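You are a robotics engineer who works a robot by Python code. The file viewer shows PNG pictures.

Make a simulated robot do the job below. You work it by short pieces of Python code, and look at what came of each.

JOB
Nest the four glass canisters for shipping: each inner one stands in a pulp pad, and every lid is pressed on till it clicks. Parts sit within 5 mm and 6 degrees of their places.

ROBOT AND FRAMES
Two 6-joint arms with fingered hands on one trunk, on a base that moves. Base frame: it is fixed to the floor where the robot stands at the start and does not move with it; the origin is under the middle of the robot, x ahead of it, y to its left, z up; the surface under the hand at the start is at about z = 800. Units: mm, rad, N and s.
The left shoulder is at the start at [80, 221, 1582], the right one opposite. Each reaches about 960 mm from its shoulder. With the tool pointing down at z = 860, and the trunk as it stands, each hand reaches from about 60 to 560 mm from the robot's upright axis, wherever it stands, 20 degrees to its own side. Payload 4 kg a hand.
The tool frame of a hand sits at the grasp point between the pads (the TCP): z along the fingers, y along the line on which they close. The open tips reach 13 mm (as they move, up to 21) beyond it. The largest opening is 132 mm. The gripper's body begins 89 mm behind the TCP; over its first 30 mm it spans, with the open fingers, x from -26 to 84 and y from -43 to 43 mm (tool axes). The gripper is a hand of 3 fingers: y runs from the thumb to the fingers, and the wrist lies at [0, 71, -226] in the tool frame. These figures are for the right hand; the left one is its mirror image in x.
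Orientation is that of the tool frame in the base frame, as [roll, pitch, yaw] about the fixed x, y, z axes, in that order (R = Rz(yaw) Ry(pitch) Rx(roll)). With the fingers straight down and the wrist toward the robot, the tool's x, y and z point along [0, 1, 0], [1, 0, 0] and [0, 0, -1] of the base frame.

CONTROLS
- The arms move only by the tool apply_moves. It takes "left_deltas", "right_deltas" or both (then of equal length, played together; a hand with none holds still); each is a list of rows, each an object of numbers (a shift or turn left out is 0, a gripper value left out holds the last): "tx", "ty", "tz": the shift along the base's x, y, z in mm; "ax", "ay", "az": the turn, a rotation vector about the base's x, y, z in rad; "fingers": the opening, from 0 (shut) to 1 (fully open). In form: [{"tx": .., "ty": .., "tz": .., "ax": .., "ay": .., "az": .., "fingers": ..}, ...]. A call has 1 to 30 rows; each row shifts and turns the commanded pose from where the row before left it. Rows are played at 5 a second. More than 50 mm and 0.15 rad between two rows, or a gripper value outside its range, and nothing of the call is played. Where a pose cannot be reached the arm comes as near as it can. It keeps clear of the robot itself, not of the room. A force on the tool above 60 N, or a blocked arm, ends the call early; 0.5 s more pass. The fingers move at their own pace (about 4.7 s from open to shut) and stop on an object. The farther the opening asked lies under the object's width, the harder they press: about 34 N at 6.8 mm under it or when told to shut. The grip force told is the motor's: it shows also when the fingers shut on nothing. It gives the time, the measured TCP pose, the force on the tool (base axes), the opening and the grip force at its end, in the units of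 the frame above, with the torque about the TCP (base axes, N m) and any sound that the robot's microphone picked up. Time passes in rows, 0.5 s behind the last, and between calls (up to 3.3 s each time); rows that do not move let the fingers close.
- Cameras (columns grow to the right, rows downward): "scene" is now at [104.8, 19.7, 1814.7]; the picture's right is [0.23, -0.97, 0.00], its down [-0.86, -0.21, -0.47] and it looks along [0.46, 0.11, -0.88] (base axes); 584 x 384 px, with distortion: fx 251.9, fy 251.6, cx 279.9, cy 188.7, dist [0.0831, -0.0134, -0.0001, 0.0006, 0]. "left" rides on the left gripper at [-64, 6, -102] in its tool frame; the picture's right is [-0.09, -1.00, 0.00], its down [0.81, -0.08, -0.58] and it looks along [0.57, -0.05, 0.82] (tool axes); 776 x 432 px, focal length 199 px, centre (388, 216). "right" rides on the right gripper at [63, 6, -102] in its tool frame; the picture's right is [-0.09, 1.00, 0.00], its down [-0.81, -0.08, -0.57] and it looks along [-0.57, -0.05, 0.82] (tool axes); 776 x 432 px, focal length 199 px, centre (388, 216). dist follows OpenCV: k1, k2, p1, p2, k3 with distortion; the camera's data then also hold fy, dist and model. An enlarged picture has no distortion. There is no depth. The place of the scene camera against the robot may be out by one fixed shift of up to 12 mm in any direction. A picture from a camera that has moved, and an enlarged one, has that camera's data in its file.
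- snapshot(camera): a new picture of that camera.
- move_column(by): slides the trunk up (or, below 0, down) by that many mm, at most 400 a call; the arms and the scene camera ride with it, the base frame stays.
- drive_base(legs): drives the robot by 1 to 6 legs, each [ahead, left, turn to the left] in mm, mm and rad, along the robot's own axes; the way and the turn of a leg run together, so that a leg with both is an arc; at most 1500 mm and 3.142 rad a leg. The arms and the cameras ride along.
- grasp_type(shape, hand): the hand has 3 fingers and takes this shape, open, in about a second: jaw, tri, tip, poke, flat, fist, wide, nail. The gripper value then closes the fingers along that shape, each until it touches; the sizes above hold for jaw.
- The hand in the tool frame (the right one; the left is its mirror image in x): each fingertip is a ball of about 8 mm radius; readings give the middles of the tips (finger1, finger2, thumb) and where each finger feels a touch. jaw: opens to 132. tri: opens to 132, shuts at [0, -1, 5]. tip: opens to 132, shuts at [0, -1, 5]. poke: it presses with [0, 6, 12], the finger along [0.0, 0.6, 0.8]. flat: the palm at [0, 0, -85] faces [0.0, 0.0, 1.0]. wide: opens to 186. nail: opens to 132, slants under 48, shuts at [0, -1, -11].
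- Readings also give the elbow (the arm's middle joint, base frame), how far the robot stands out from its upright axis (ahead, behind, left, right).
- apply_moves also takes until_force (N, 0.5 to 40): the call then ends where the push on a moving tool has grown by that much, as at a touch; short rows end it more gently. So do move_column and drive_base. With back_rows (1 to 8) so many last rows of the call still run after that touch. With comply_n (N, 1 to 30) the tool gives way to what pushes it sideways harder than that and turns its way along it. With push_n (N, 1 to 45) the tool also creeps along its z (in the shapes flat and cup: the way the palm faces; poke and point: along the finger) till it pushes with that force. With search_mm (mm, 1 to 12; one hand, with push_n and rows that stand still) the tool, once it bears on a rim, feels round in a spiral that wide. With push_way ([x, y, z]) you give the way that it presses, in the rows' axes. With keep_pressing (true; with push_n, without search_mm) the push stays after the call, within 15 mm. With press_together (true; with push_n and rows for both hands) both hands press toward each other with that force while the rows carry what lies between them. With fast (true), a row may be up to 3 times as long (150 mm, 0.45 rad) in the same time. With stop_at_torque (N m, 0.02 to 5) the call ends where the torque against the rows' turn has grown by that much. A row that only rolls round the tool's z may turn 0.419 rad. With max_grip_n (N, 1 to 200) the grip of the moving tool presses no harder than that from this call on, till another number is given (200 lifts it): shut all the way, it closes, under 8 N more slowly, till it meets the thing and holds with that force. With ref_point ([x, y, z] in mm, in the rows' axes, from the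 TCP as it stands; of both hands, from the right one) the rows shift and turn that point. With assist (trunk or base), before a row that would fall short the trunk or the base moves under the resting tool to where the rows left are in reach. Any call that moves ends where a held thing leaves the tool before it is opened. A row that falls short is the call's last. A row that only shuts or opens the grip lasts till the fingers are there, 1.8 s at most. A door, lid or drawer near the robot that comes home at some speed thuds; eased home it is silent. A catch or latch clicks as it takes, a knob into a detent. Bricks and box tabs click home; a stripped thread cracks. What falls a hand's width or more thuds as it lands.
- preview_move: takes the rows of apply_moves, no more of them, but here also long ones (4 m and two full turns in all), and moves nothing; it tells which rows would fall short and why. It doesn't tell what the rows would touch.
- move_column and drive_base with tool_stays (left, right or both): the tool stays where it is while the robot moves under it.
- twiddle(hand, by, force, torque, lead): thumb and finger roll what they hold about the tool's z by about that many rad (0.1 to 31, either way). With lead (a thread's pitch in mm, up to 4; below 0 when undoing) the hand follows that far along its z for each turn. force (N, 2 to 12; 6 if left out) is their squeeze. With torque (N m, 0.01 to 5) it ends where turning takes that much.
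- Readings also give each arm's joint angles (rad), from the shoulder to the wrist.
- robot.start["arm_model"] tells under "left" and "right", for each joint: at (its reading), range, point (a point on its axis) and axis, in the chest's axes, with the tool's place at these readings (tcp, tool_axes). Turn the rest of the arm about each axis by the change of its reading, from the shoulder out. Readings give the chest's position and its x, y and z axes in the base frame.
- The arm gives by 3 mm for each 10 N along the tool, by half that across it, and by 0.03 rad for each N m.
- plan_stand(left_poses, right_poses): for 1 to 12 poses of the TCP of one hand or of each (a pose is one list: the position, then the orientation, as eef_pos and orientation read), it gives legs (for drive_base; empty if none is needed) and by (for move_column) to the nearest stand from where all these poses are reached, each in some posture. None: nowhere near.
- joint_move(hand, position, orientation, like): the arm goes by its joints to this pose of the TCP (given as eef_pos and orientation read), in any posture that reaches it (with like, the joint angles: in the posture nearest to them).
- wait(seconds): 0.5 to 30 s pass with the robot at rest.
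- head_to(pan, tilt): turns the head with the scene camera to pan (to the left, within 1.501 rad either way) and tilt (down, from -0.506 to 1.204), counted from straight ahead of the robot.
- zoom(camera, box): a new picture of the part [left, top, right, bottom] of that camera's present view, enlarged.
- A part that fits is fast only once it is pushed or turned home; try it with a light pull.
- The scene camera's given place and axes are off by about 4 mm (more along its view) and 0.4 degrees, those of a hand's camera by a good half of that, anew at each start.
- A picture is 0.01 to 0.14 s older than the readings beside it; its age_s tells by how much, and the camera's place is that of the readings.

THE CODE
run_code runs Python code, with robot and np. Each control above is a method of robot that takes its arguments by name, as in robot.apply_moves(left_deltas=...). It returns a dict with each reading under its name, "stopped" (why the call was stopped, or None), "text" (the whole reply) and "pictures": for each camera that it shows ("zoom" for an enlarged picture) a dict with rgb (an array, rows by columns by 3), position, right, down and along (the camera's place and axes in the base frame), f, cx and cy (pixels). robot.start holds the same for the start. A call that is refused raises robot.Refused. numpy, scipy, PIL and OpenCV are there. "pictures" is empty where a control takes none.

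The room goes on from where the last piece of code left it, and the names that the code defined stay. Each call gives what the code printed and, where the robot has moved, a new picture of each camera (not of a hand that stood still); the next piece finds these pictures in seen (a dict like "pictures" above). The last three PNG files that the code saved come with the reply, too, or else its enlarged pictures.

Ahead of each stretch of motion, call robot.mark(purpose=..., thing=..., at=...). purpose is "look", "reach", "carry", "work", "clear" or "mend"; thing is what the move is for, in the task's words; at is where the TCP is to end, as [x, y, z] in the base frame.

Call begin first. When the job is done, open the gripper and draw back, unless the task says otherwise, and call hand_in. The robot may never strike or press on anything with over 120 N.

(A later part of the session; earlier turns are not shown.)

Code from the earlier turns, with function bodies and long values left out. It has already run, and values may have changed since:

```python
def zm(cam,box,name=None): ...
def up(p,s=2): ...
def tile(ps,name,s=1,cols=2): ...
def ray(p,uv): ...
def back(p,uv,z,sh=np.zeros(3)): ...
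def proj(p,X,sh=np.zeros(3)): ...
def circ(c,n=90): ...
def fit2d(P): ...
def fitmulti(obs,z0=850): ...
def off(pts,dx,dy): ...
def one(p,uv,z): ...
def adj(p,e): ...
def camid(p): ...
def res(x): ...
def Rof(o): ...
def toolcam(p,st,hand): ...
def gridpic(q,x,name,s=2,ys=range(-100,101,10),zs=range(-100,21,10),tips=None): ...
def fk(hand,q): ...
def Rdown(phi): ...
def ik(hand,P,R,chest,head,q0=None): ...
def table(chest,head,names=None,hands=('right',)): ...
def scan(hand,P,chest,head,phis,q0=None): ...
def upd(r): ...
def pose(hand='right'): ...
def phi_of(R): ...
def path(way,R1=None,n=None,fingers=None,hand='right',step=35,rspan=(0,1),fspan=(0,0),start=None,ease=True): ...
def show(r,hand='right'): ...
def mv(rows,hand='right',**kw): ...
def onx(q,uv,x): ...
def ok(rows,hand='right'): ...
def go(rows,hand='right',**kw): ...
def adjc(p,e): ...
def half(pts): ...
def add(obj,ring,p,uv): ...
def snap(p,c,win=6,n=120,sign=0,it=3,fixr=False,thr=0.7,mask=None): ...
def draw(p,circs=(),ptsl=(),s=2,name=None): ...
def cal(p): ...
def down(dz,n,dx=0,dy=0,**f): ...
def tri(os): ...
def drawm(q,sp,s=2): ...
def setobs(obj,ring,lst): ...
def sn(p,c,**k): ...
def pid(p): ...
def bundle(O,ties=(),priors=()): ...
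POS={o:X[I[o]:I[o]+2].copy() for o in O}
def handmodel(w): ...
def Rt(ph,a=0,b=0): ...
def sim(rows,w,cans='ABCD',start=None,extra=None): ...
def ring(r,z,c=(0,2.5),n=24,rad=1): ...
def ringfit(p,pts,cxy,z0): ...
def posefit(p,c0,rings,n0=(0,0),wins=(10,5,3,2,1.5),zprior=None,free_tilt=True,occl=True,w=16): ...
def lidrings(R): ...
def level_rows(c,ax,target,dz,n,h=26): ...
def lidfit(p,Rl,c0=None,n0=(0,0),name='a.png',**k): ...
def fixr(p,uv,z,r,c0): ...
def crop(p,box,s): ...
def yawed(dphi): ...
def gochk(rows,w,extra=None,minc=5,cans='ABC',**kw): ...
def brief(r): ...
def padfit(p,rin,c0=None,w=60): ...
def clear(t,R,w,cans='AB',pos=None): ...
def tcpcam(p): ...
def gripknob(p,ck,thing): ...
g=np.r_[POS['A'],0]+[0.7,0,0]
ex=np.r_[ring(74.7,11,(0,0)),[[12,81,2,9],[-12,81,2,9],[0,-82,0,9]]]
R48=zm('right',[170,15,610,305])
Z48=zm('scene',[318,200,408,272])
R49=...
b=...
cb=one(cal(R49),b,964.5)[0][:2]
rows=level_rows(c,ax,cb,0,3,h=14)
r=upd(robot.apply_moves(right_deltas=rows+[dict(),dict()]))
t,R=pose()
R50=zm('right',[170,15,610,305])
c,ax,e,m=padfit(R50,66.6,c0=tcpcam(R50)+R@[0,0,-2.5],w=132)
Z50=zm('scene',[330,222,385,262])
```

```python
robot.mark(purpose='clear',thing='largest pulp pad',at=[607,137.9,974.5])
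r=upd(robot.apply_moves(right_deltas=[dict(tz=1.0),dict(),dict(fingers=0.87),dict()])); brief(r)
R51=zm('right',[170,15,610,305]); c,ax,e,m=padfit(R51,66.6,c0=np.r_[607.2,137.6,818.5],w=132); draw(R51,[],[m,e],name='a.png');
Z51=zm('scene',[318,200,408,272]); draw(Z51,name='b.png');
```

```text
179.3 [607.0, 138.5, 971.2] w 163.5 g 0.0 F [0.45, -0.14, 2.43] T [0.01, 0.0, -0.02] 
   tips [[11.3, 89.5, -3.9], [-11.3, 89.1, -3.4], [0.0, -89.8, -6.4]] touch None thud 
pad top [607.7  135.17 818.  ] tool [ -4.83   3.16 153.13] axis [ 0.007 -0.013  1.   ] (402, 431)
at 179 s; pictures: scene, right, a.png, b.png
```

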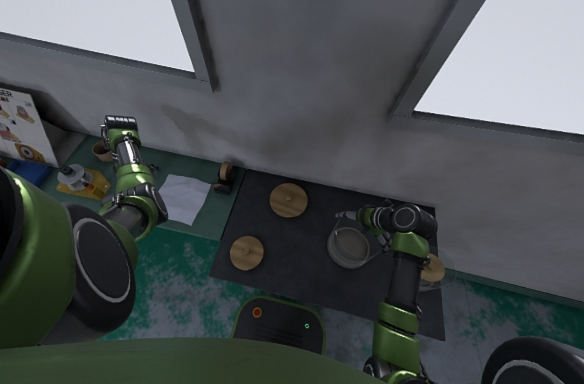

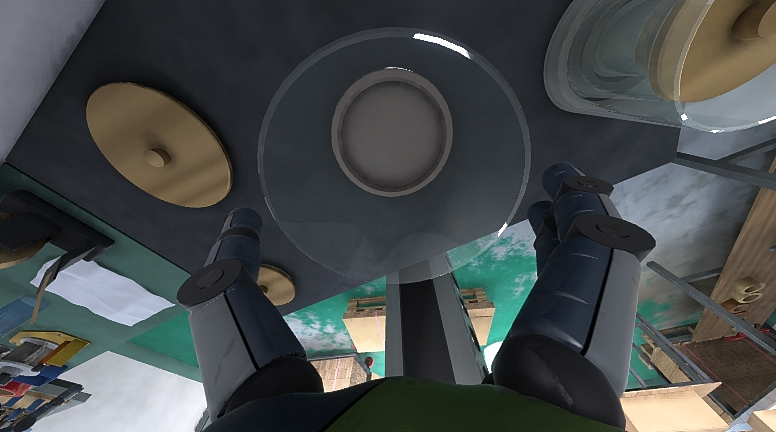

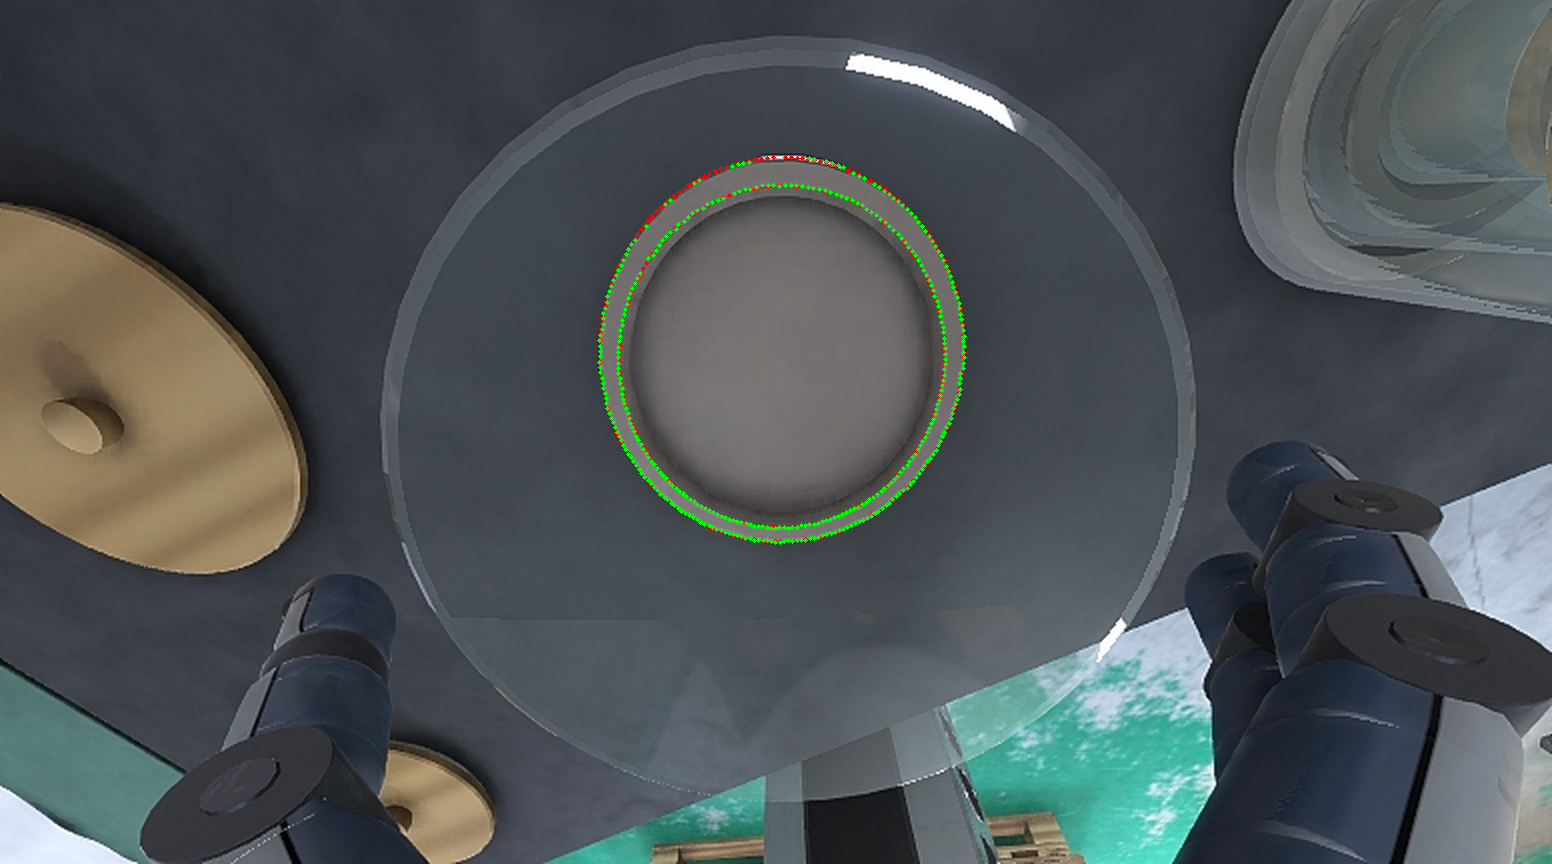

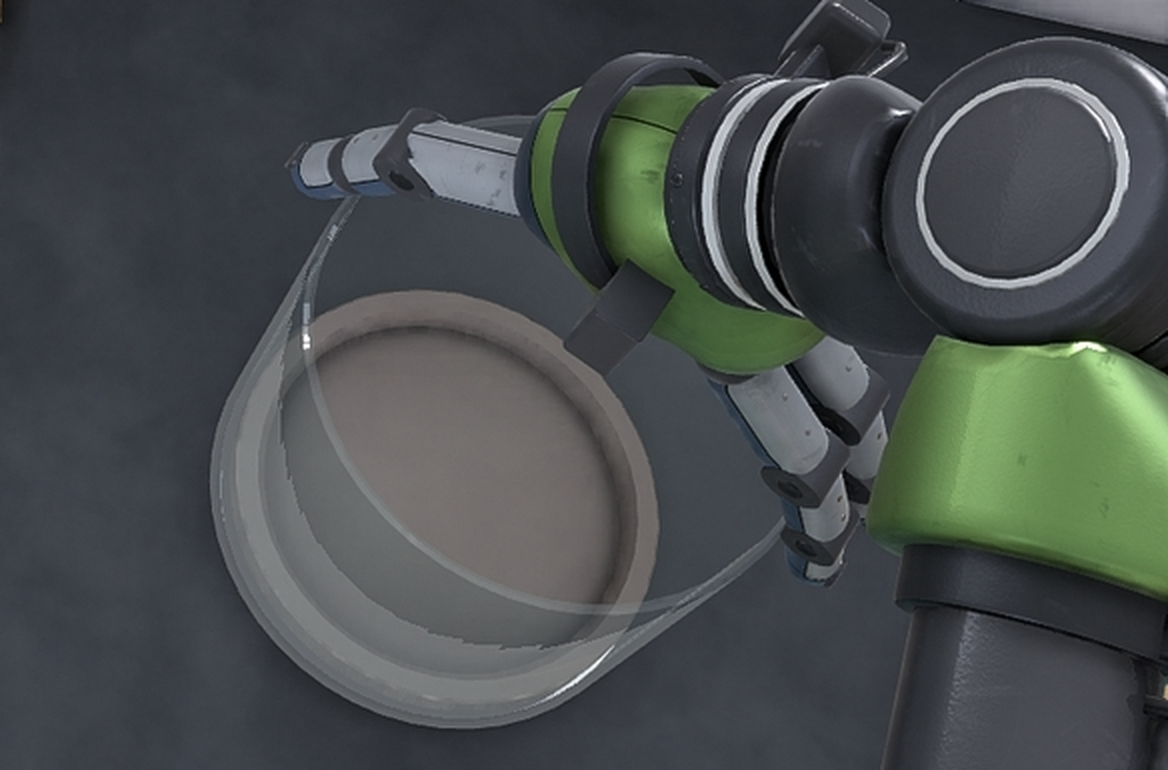

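```python
R52=zm('right',[270,60,520,200]); c,ax,e,m=padfit(R52,66.6,c0=c,w=132); draw(R52,name='a.png')
pts_=half([(381,430),(400,300),(450,205),(530,122),(640,63),(785,35),(930,60),(1040,120),(1140,230),(1196,400),(1165,570),(1040,725),(800,802),(600,760),(440,620)])
print('A rim',one(cal(R51),pts_,964.5))
t,R=pose(); Rg=Rt(-85,0,0); g=np.r_[POS['LB'],0]-2.5*Rg[:,1]
robot.mark(purpose='clear',thing='largest pulp pad',at=[float(t[0]),float(t[1]),1003])
r=upd(robot.apply_moves(right_deltas=[dict(tz=6),dict(tz=12),dict(tz=14)])); brief(r)
robot.mark(purpose='reach',thing='second-largest lid',at=[float(g[0]),float(g[1]),827])
r=upd(robot.grasp_type(shape='jaw',hand='right'))
rows=path([(520,255,1003),(430,375,960),(g[0]+6,g[1]-8,895),(g[0],g[1],850)],Rg,n=19,fingers=0.19,rspan=(0,.7))
r=gochk(rows,110,cans='AB')
if r:
    R53=zm('right',[250,70,540,250]); t,R=pose()
    ck,e=snap(cal(R53),(*POS['LB'],826.1,11),win=10); print(ck, R.T@(ck[:3]-t))
    c2,e2=snap(cal(R53),(ck[0],ck[1],811.6,62.8),win=4); print(c2); draw(R53,[],[e,e2],name='b.png')
```

```text
pad top [607.67 135.26 818.72] tool [ -4.85   3.08 152.41] axis [ 0.001 -0.002  1.   ] (399, 431)
A rim (array([606.7, 136.1, 964.5,  79.7]), np.float64(0.59))
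180.4 [607.1, 138.1, 1004.0] w 163.1 g 0.1 F [-1.4, 0.0, 0.5] T [0.0, -0.05, -0.03] 
   tips [[11.3, 89.5, -3.9], [-11.3, 89.1, -3.4], [0.0, -89.8, -6.4]] touch None  
{'A': (23.7, 'f3', 4), 'B': (138.1, 'f3', 0), 'wall': (181.9, 'cam', 0)}
stopped: None
  eef_pos [370.3, 446.2, 850.0]
  orientation [3.141, 0.002, 0.083]
  contact_force [-0.1, 0.2, -0.4]
  torque [-0.01, 0.02, -0.04]
  width 24.7
  grasp_force 0.0
  fingertips [[11.9, 21.1, 6.1], [-11.4, 20.7, 4.8], [0.0, -21.6, 3.7]]
  joint angles [-1.002, 0.073, 0.0, 1.36, 0.267, -0.775, 2.721]
  * right joints allow a turn about the tool's z of [0.175, -5.934]
[371.0063 443.7324 826.1     11.1816] [ 0.5471  2.5035 23.9004]
[370.5017 443.7117 811.6     63.2624]
at 186 s; pictures: scene, right, a.png, b.png
```

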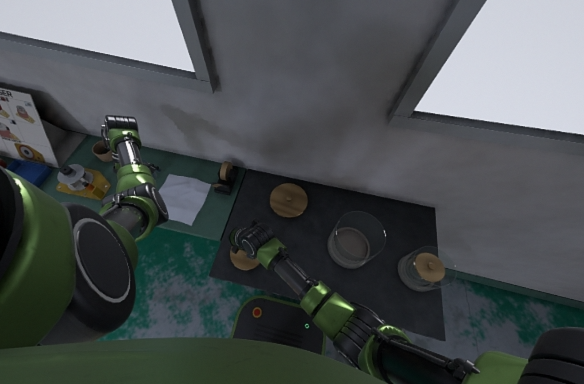

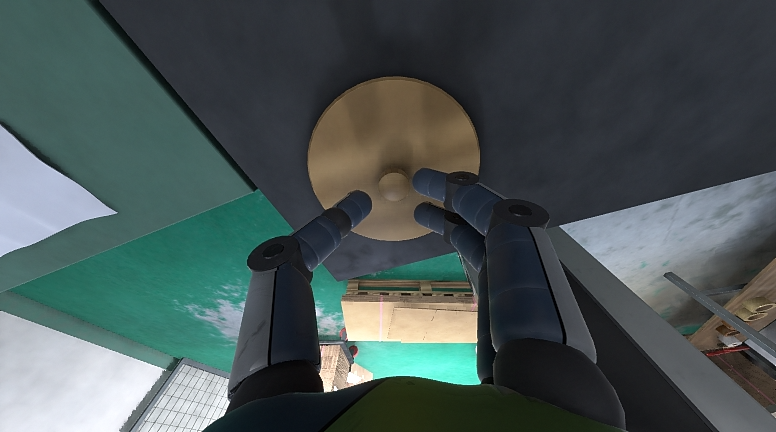

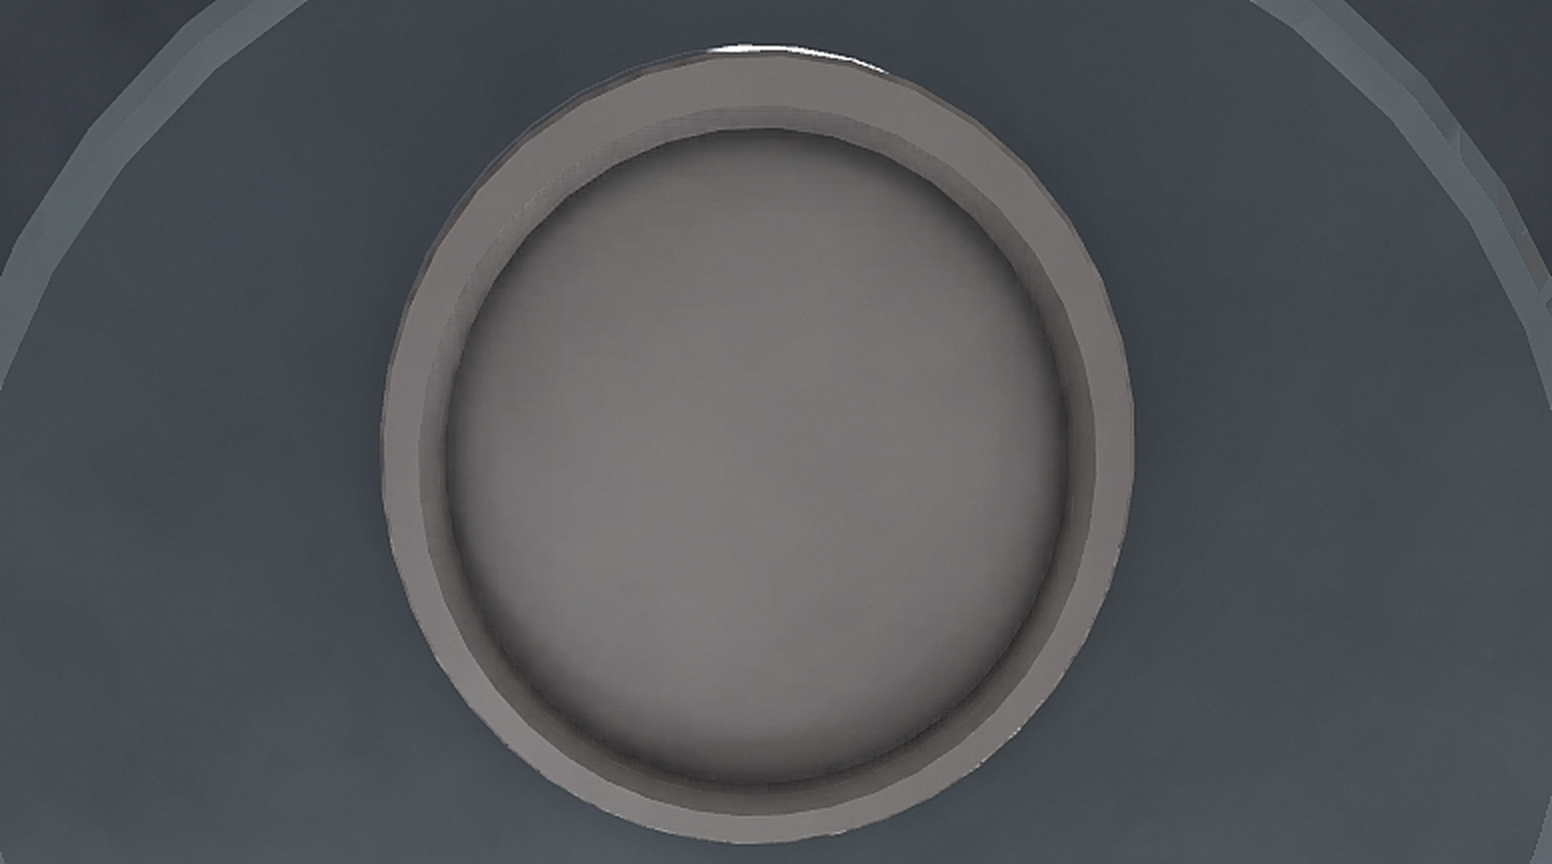

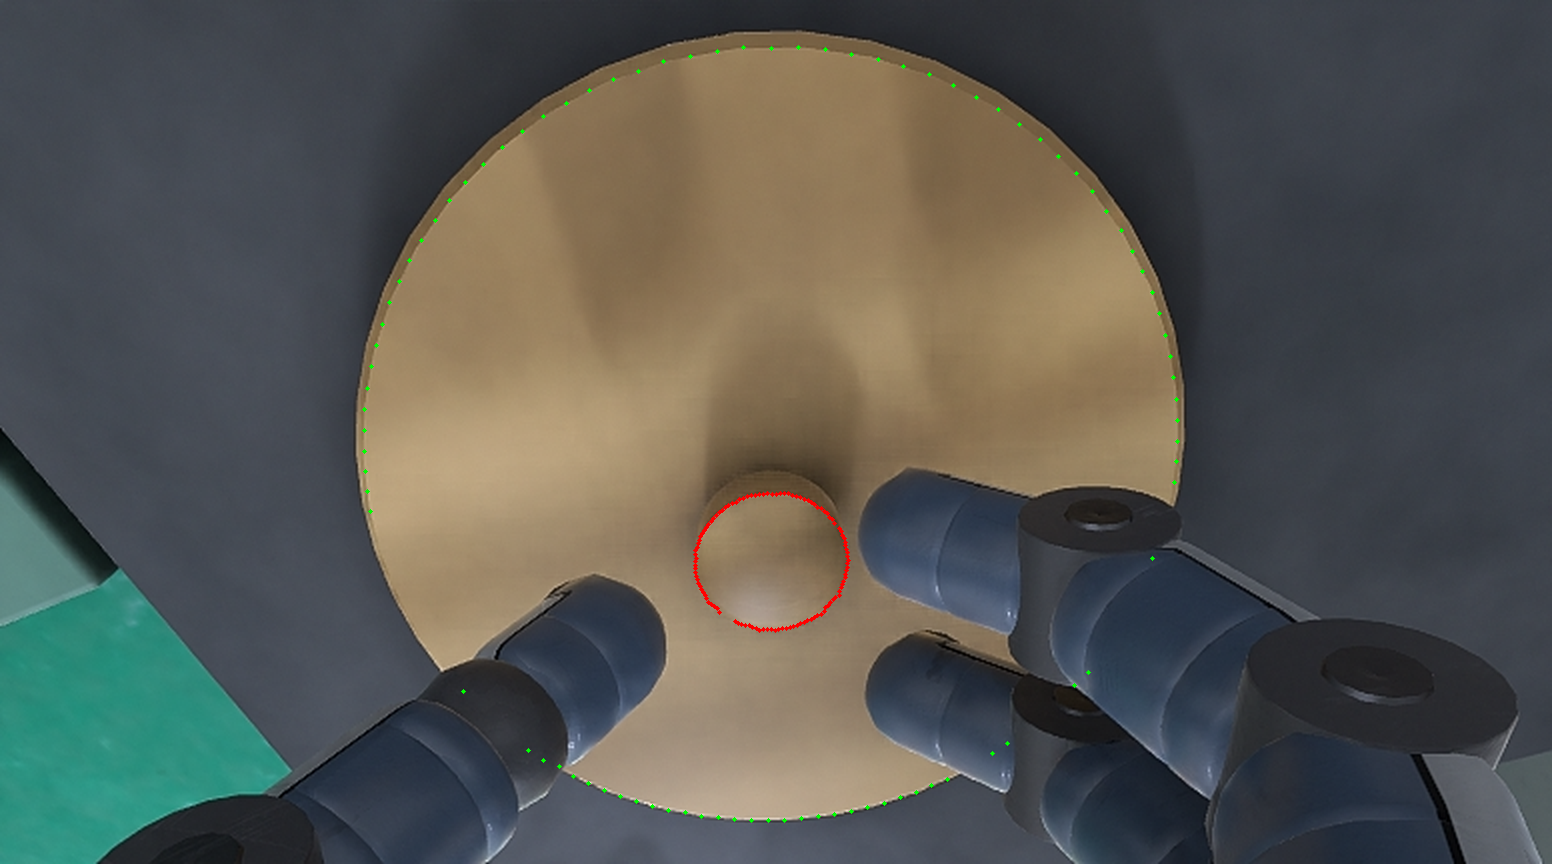

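```python
def lidrings(R): return [(10.95,0,'all'),(R,-14.5,'far'),(R,-20,'near')] if R<55 else [(10.95,0,'all'),(R,-14.5,'all')]
c,ax=lidfit(R53,62.8,c0=np.r_[ck[:2],827.5],w=25,name=None)
def gripknob(p,ck,thing,press=1.2):
    t,R=pose(); k=R.T@(ck[:3]-tcpcam(p)); print('knob in tool',k)
    d=R@[k[0]-0.6,k[1]-2.5,0]
    robot.mark(purpose='reach',thing=thing,at=[float(t[0]+d[0]),float(t[1]+d[1]),827])
    r=go(down(-9,2,float(d[0]),float(d[1]))+down(-(k[2]-9-5),3)+down(-9,7),until_force=4)
    if abs(pose()[0][2]-827)<3.5:
        r=upd(robot.apply_moves(right_deltas=[dict(tz=-press),dict(fingers=0.0),dict(),dict()],max_grip_n=200)); brief(r)
    return r
r=gripknob(R53,c,'second-largest lid')
R54=zm('right',[220,65,570,280]); c,ax=lidfit(R54,62.8,c0=tcpcam(R54)+pose()[1]@[0.5,3,1])
```

```text
knob top [372.48 443.81 829.02] tool [ 2.02  2.55 20.98] axis [-0.0042  0.      1.    ] tilt deg 0.24 plug bottom [372.59 443.81 803.02] (210, 216)
knob in tool [ 1.4852  3.3373 20.0011]
stopped: stopped in row 12 (right hand): the force on the tool changed by as much as was asked; the commanded pose now lies on the row's line, as far along as the tool got
  eef_pos [372.8, 446.9, 828.7]
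  orientation [-3.141, 0.002, 0.083]
  contact_force [0.4, -0.1, -0.2]
  torque [-0.01, 0.02, -0.04]
  width 24.7
  grasp_force 0.1
  fingertips [[12.6, 20.8, 5.6], [-11.4, 20.7, 4.8], [0.0, -21.6, 3.7]]
  joint angles [-0.998, 0.089, 0.0, 1.279, 0.291, -0.712, 2.688]
  * right joints allow a turn about the tool's z of [0.175, -5.934]
  * stopped in row 12 (right hand) the force on the tool changed by as much as was asked; the commanded pose now lies on the row's line, as far along as the tool got
190.2 [372.7, 445.0, 829.0] w 13.2 g 34.1 F [0.65, -0.16, 0.98] T [-0.12, 0.0, 0.06] 
   tips [[12.1, 11.9, 3.6], [-11.8, 13.7, 5.5], [0.0, -12.6, 2.8]] touch [[7.8, 9.2, 4.7], [-8.7, 11.7, 6.5], [0.3, -7.9, 2.5]]  
knob top [373.55 441.2  829.96] tool [ 0.52  3.86 -0.95] axis [-0.0043 -0.0082  1.    ] tilt deg 0.53 plug bottom [373.66 441.41 803.96] (188, 196)
at 190 s; pictures: scene, right, a.png
```

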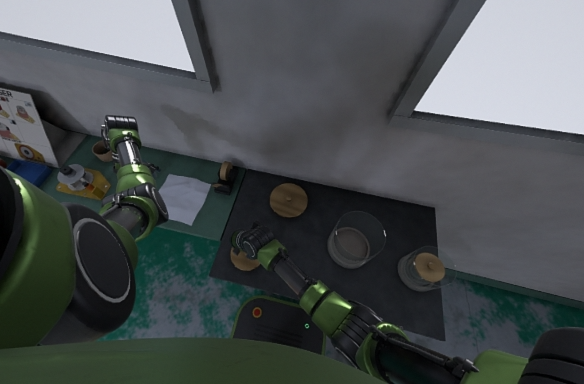

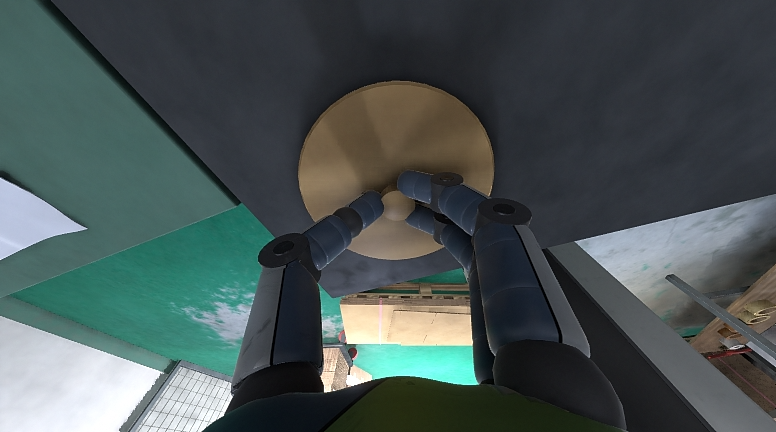

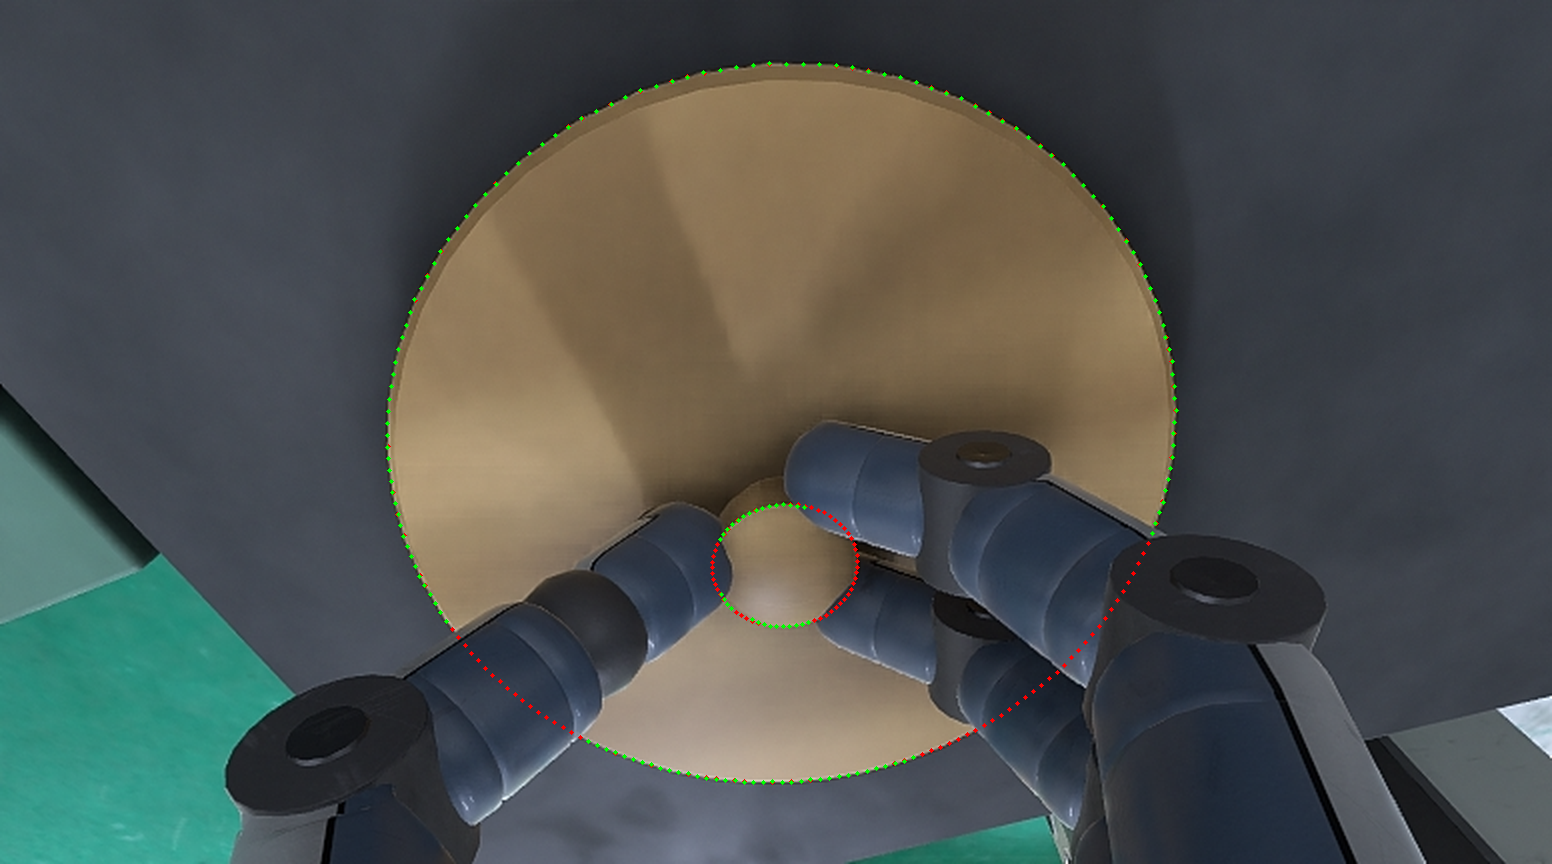

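```python
POS['A']=np.array([607.0,137.0]); POS['B']=np.array([660.7,-103.4])
t,R=pose(); Rg=Rt(-115,-2.0,0); g=np.r_[POS['B'],0]-Rg@[0,2.8,27]
rows=path([(t[0]+3,t[1]-5,880),(440,350,985),(530,225,1020),(630,50,1018),(g[0]-2,g[1]+20,1000),(g[0],g[1],968)],Rg,n=26,rspan=(.3,.95))
robot.mark(purpose='carry',thing='second-largest lid',at=[float(g[0]),float(g[1]),947])
r=gochk(rows,16,extra=np.r_[ring(63,21),ring(60,28)],minc=10,cans='AB')
if r:
    R55=zm('right',[220,55,570,275]); c,ax=lidfit(R55,62.8,c0=tcpcam(R55)+pose()[1]@[0,3.8,0])
    Z55=zm('scene',[390,238,460,298]); draw(cal(Z55),[(*POS['B'],924.5,62.9),(c[0],c[1],c[2]-20,62.8)],name='b.png')
```

```text
{'A': (18.8, 'load', 20), 'B': (11.6, 'load', 25), 'wall': (190.5, 'cam', 17)}
stopped: None
  eef_pos [662.2, -101.1, 966.8]
  orientation [3.106, -0.001, -0.437]
  contact_force [-0.3, -0.4, -1.3]
  torque [0.0, 0.01, 0.01]
  width 13.8
  grasp_force 34.0
  fingertips [[11.4, 11.5, 5.0], [-11.8, 13.7, 5.5], [0.0, -12.6, 2.8]]
  joint angles [0.752, -0.028, 0.0, 1.826, 0.672, -1.723, 1.744]
  * right_touch [[6.9, 8.4, 4.3], [-8.9, 10.7, 4.0], [-0.2, -8.5, 3.4]]
  * right joints allow a turn about the tool's z of [1.222, -0.349]
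knob top [ 659.93 -100.97  965.09] tool [-2.11  0.78  1.74] axis [0.0078 0.0062 1.    ] tilt deg 0.57 plug bottom [ 659.73 -101.13  939.09] (190, 199)
at 196 s; pictures: scene, right, a.png, b.png
```

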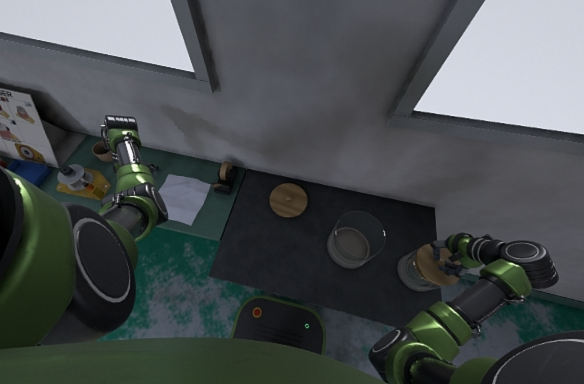

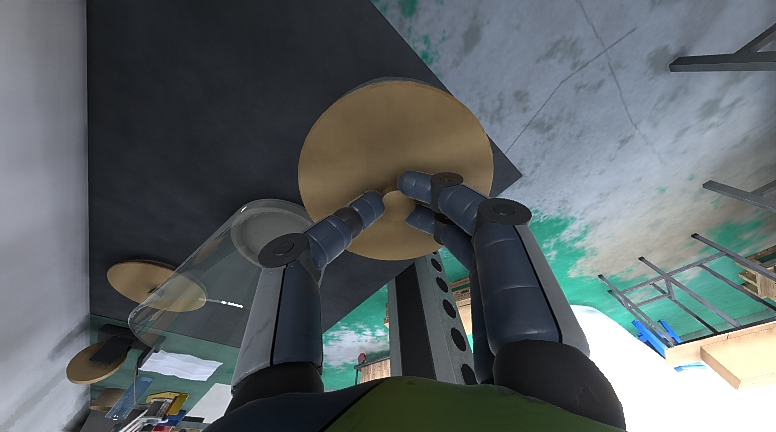

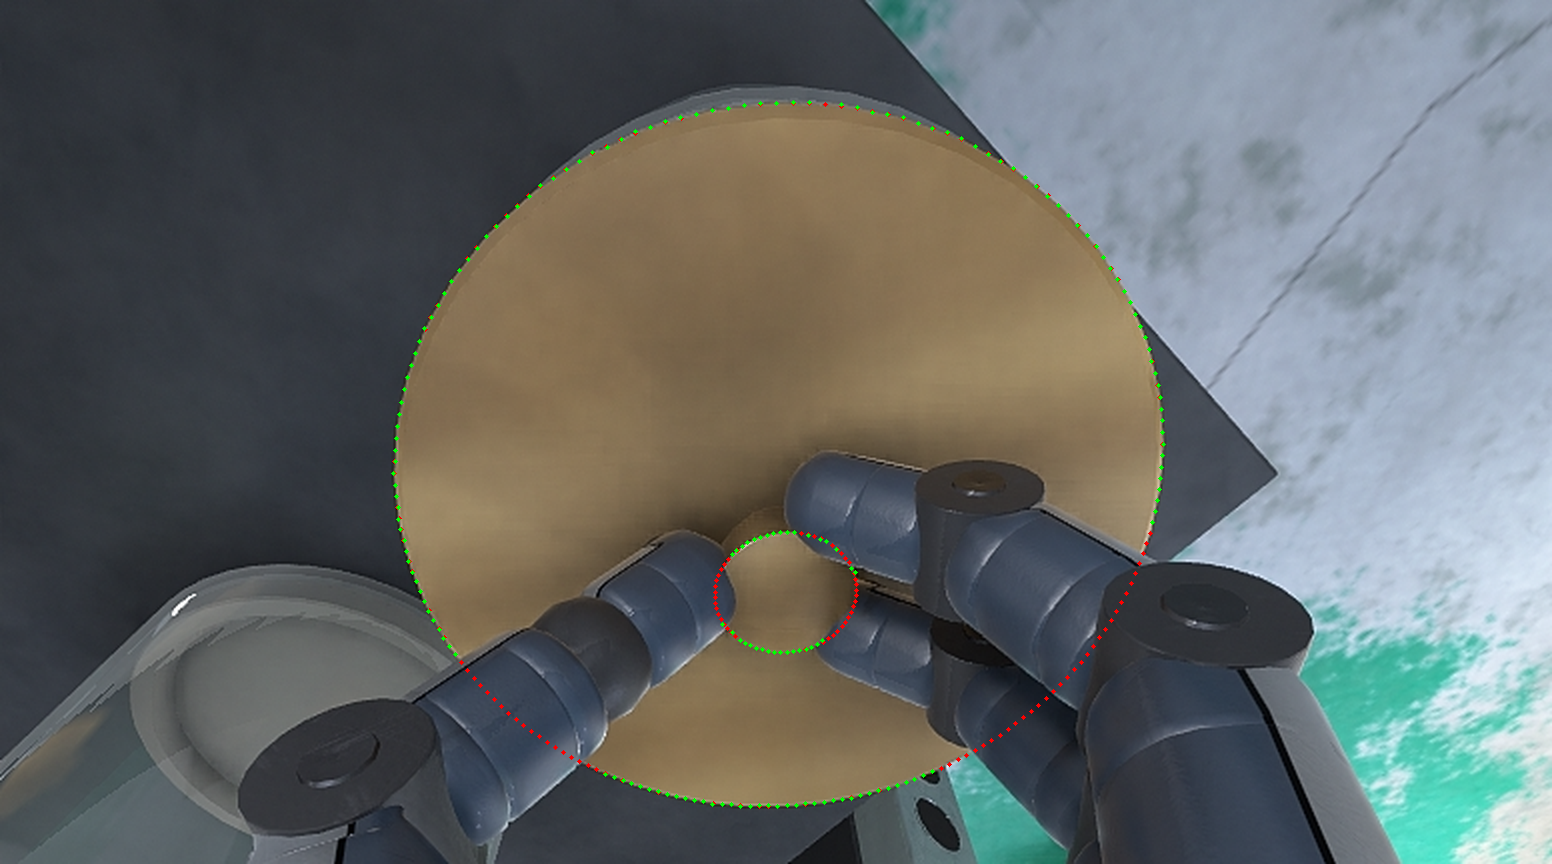

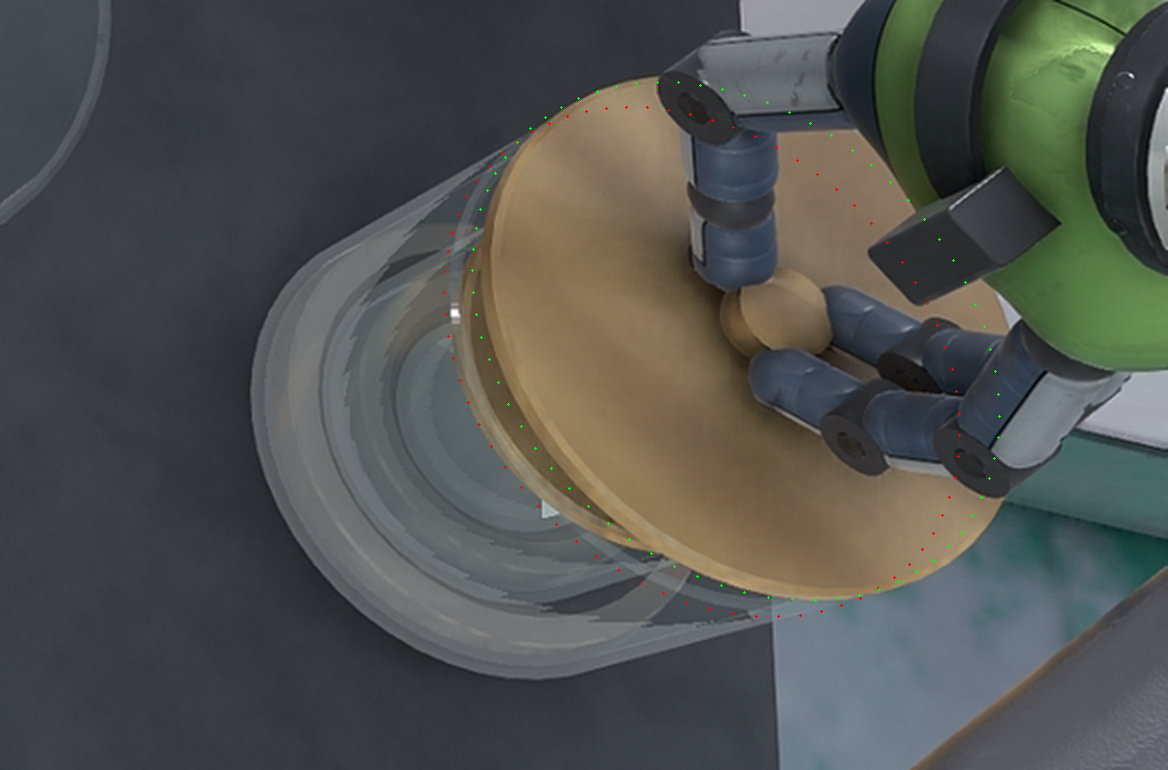

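```python
R56=zm('right',[320,62,470,125]); draw(R56,name='a.png')
cr=fixr(cal(R55),half([(570,160),(620,127),(670,104),(790,86),(860,93),(920,113),(970,140)]),924,62.9,POS['B']); print('rim',cr)
pz=cal(Z55)
cbz,e1=snap(pz,(*POS['B'],801.3,62.5),win=4,sign=-1,mask=lambda uv:(uv[:,0]<290)&(uv[:,1]>135)); print('scene base',cbz,fixr(pz,e1,801.3,62.6,POS['B']))
clz,e2=snap(pz,(c[0]+2,c[1]-1,c[2]-20,62.8),win=4,sign=-1,mask=lambda uv:(uv[:,0]<400)&(uv[:,1]>70)); print('scene lid',clz,fixr(pz,e2,c[2]-20,62.8,POS['B']))
draw(Z55,[],[e1,e2],name='b.png');
```

```text
rim (array([ 660.66, -102.89]), np.float64(0.07))
scene base [ 662.2519 -104.4748  801.3      62.9714] (array([ 661.85, -104.24]), np.float64(0.14))
scene lid [ 661.5285 -102.7541  945.0902   63.0003] (array([ 661.34, -102.61]), np.float64(0.1))
at 196 s; pictures: a.png, b.png
```

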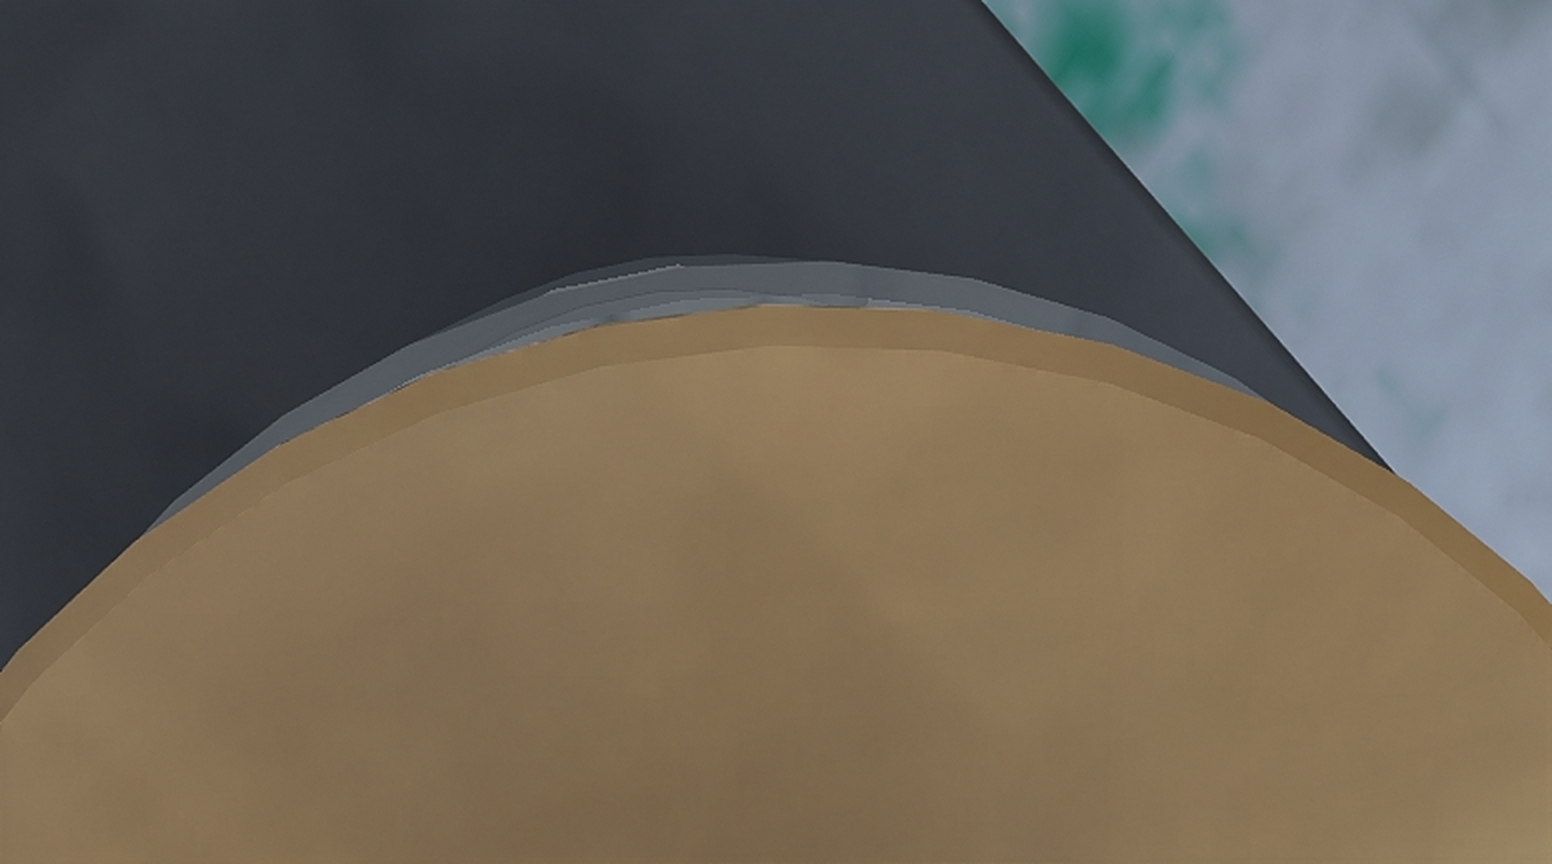

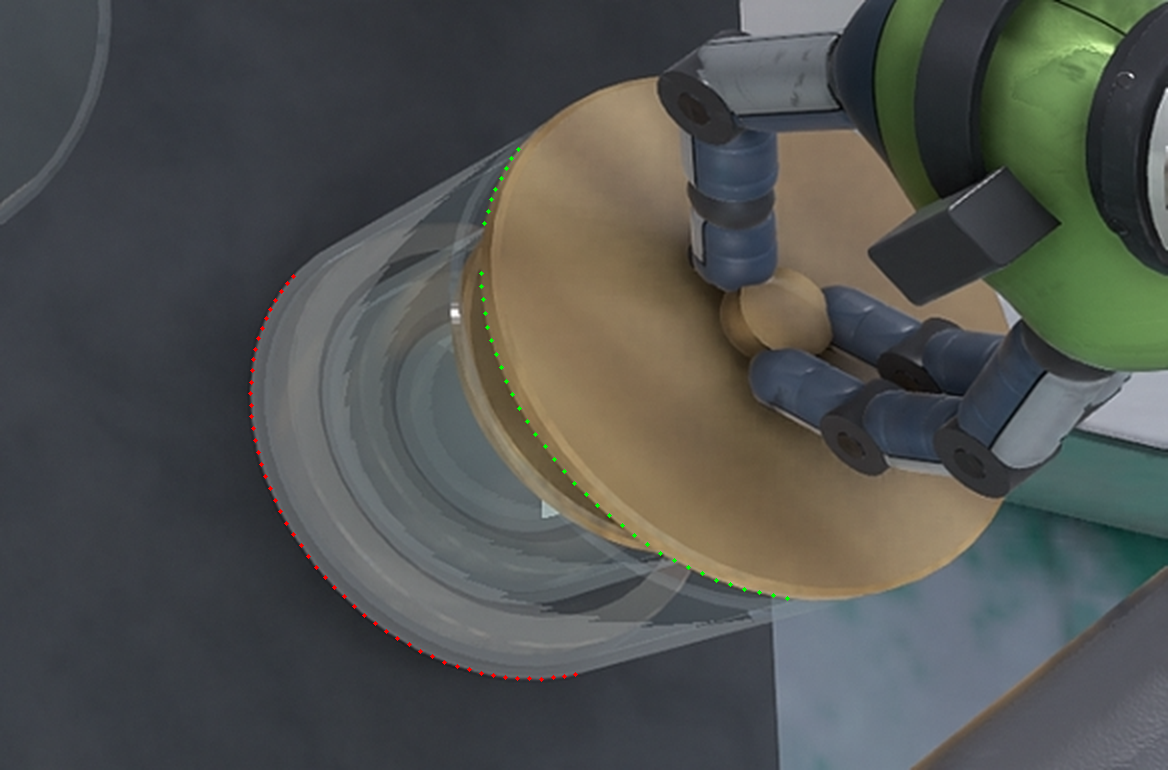

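```python
robot.mark(purpose='carry',thing='second-largest lid',at=[663,-103,947])
b0=(c-26*ax)[:2]
r=go(level_rows(c,ax,b0+[0.85,-1.65],-9,3)+down(-15,10),until_force=4)
R57=zm('right',[220,55,570,275]); c,ax=lidfit(R57,62.8,c0=tcpcam(R57)+pose()[1]@[-1,2.5,1])
if c[2]<948.8 and ax[2]>0.9997:
    robot.mark(purpose='work',thing='second-largest lid',at=[663,-103,945])
    r=upd(robot.apply_moves(right_deltas=down(-12,7)+[dict(),dict()],until_force=38)); brief(r)
    R58=zm('right',[220,55,570,275]); c,ax=lidfit(R58,62.8,c0=tcpcam(R58)+pose()[1]@[-1,2.5,1])
Z58=zm('scene',[390,238,460,298]); draw(Z58,name='b.png');
```

```text
stopped: stopped in row 13 (right hand): the force on the tool changed by as much as was asked; the commanded pose now lies on the row's line, as far along as the tool got
  eef_pos [662.3, -100.5, 949.0]
  orientation [3.119, -0.008, -0.437]
  contact_force [0.7, 0.7, -0.1]
  torque [-0.02, -0.01, 0.01]
  width 13.8
  grasp_force 34.0
  fingertips [[11.4, 11.5, 5.0], [-12.5, 13.8, 4.6], [0.0, -12.6, 2.8]]
  joint angles [0.763, -0.033, 0.0, 1.773, 0.681, -1.676, 1.696]
  * right_touch [[7.3, 9.2, 4.4], [-8.9, 10.0, 4.1], [-0.7, -8.5, 4.2]]
  * right joints allow a turn about the tool's z of [1.222, -0.524]
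  * stopped in row 13 (right hand) the force on the tool changed by as much as was asked; the commanded pose now lies on the row's line, as far along as the tool got
knob top [ 660.43 -103.71  946.22] tool [-0.36  3.64  2.86] axis [-0.0002  0.0015  1.    ] tilt deg 0.08 plug bottom [ 660.44 -103.75  920.22] (185, 193)
201.1 [663.3, -100.3, 945.9] w 14.2 g 34.2 F [-2.69, 1.41, 23.55] T [0.06, 0.17, -0.02] 
   tips [[11.8, 11.9, 3.8], [-11.9, 14.6, 4.2], [-0.5, -12.9, 1.6]] touch [[8.5, 9.2, 6.3], [-10.1, 10.7, 6.9], [-1.3, -9.5, 5.0]] snap 
knob top [ 661.08 -102.96  944.99] tool [-0.9   3.33  0.97] axis [0.0032 0.0027 1.    ] tilt deg 0.24 plug bottom [ 660.99 -103.03  918.99] (184, 192)
at 201 s; pictures: scene, right, a.png, b.png
```

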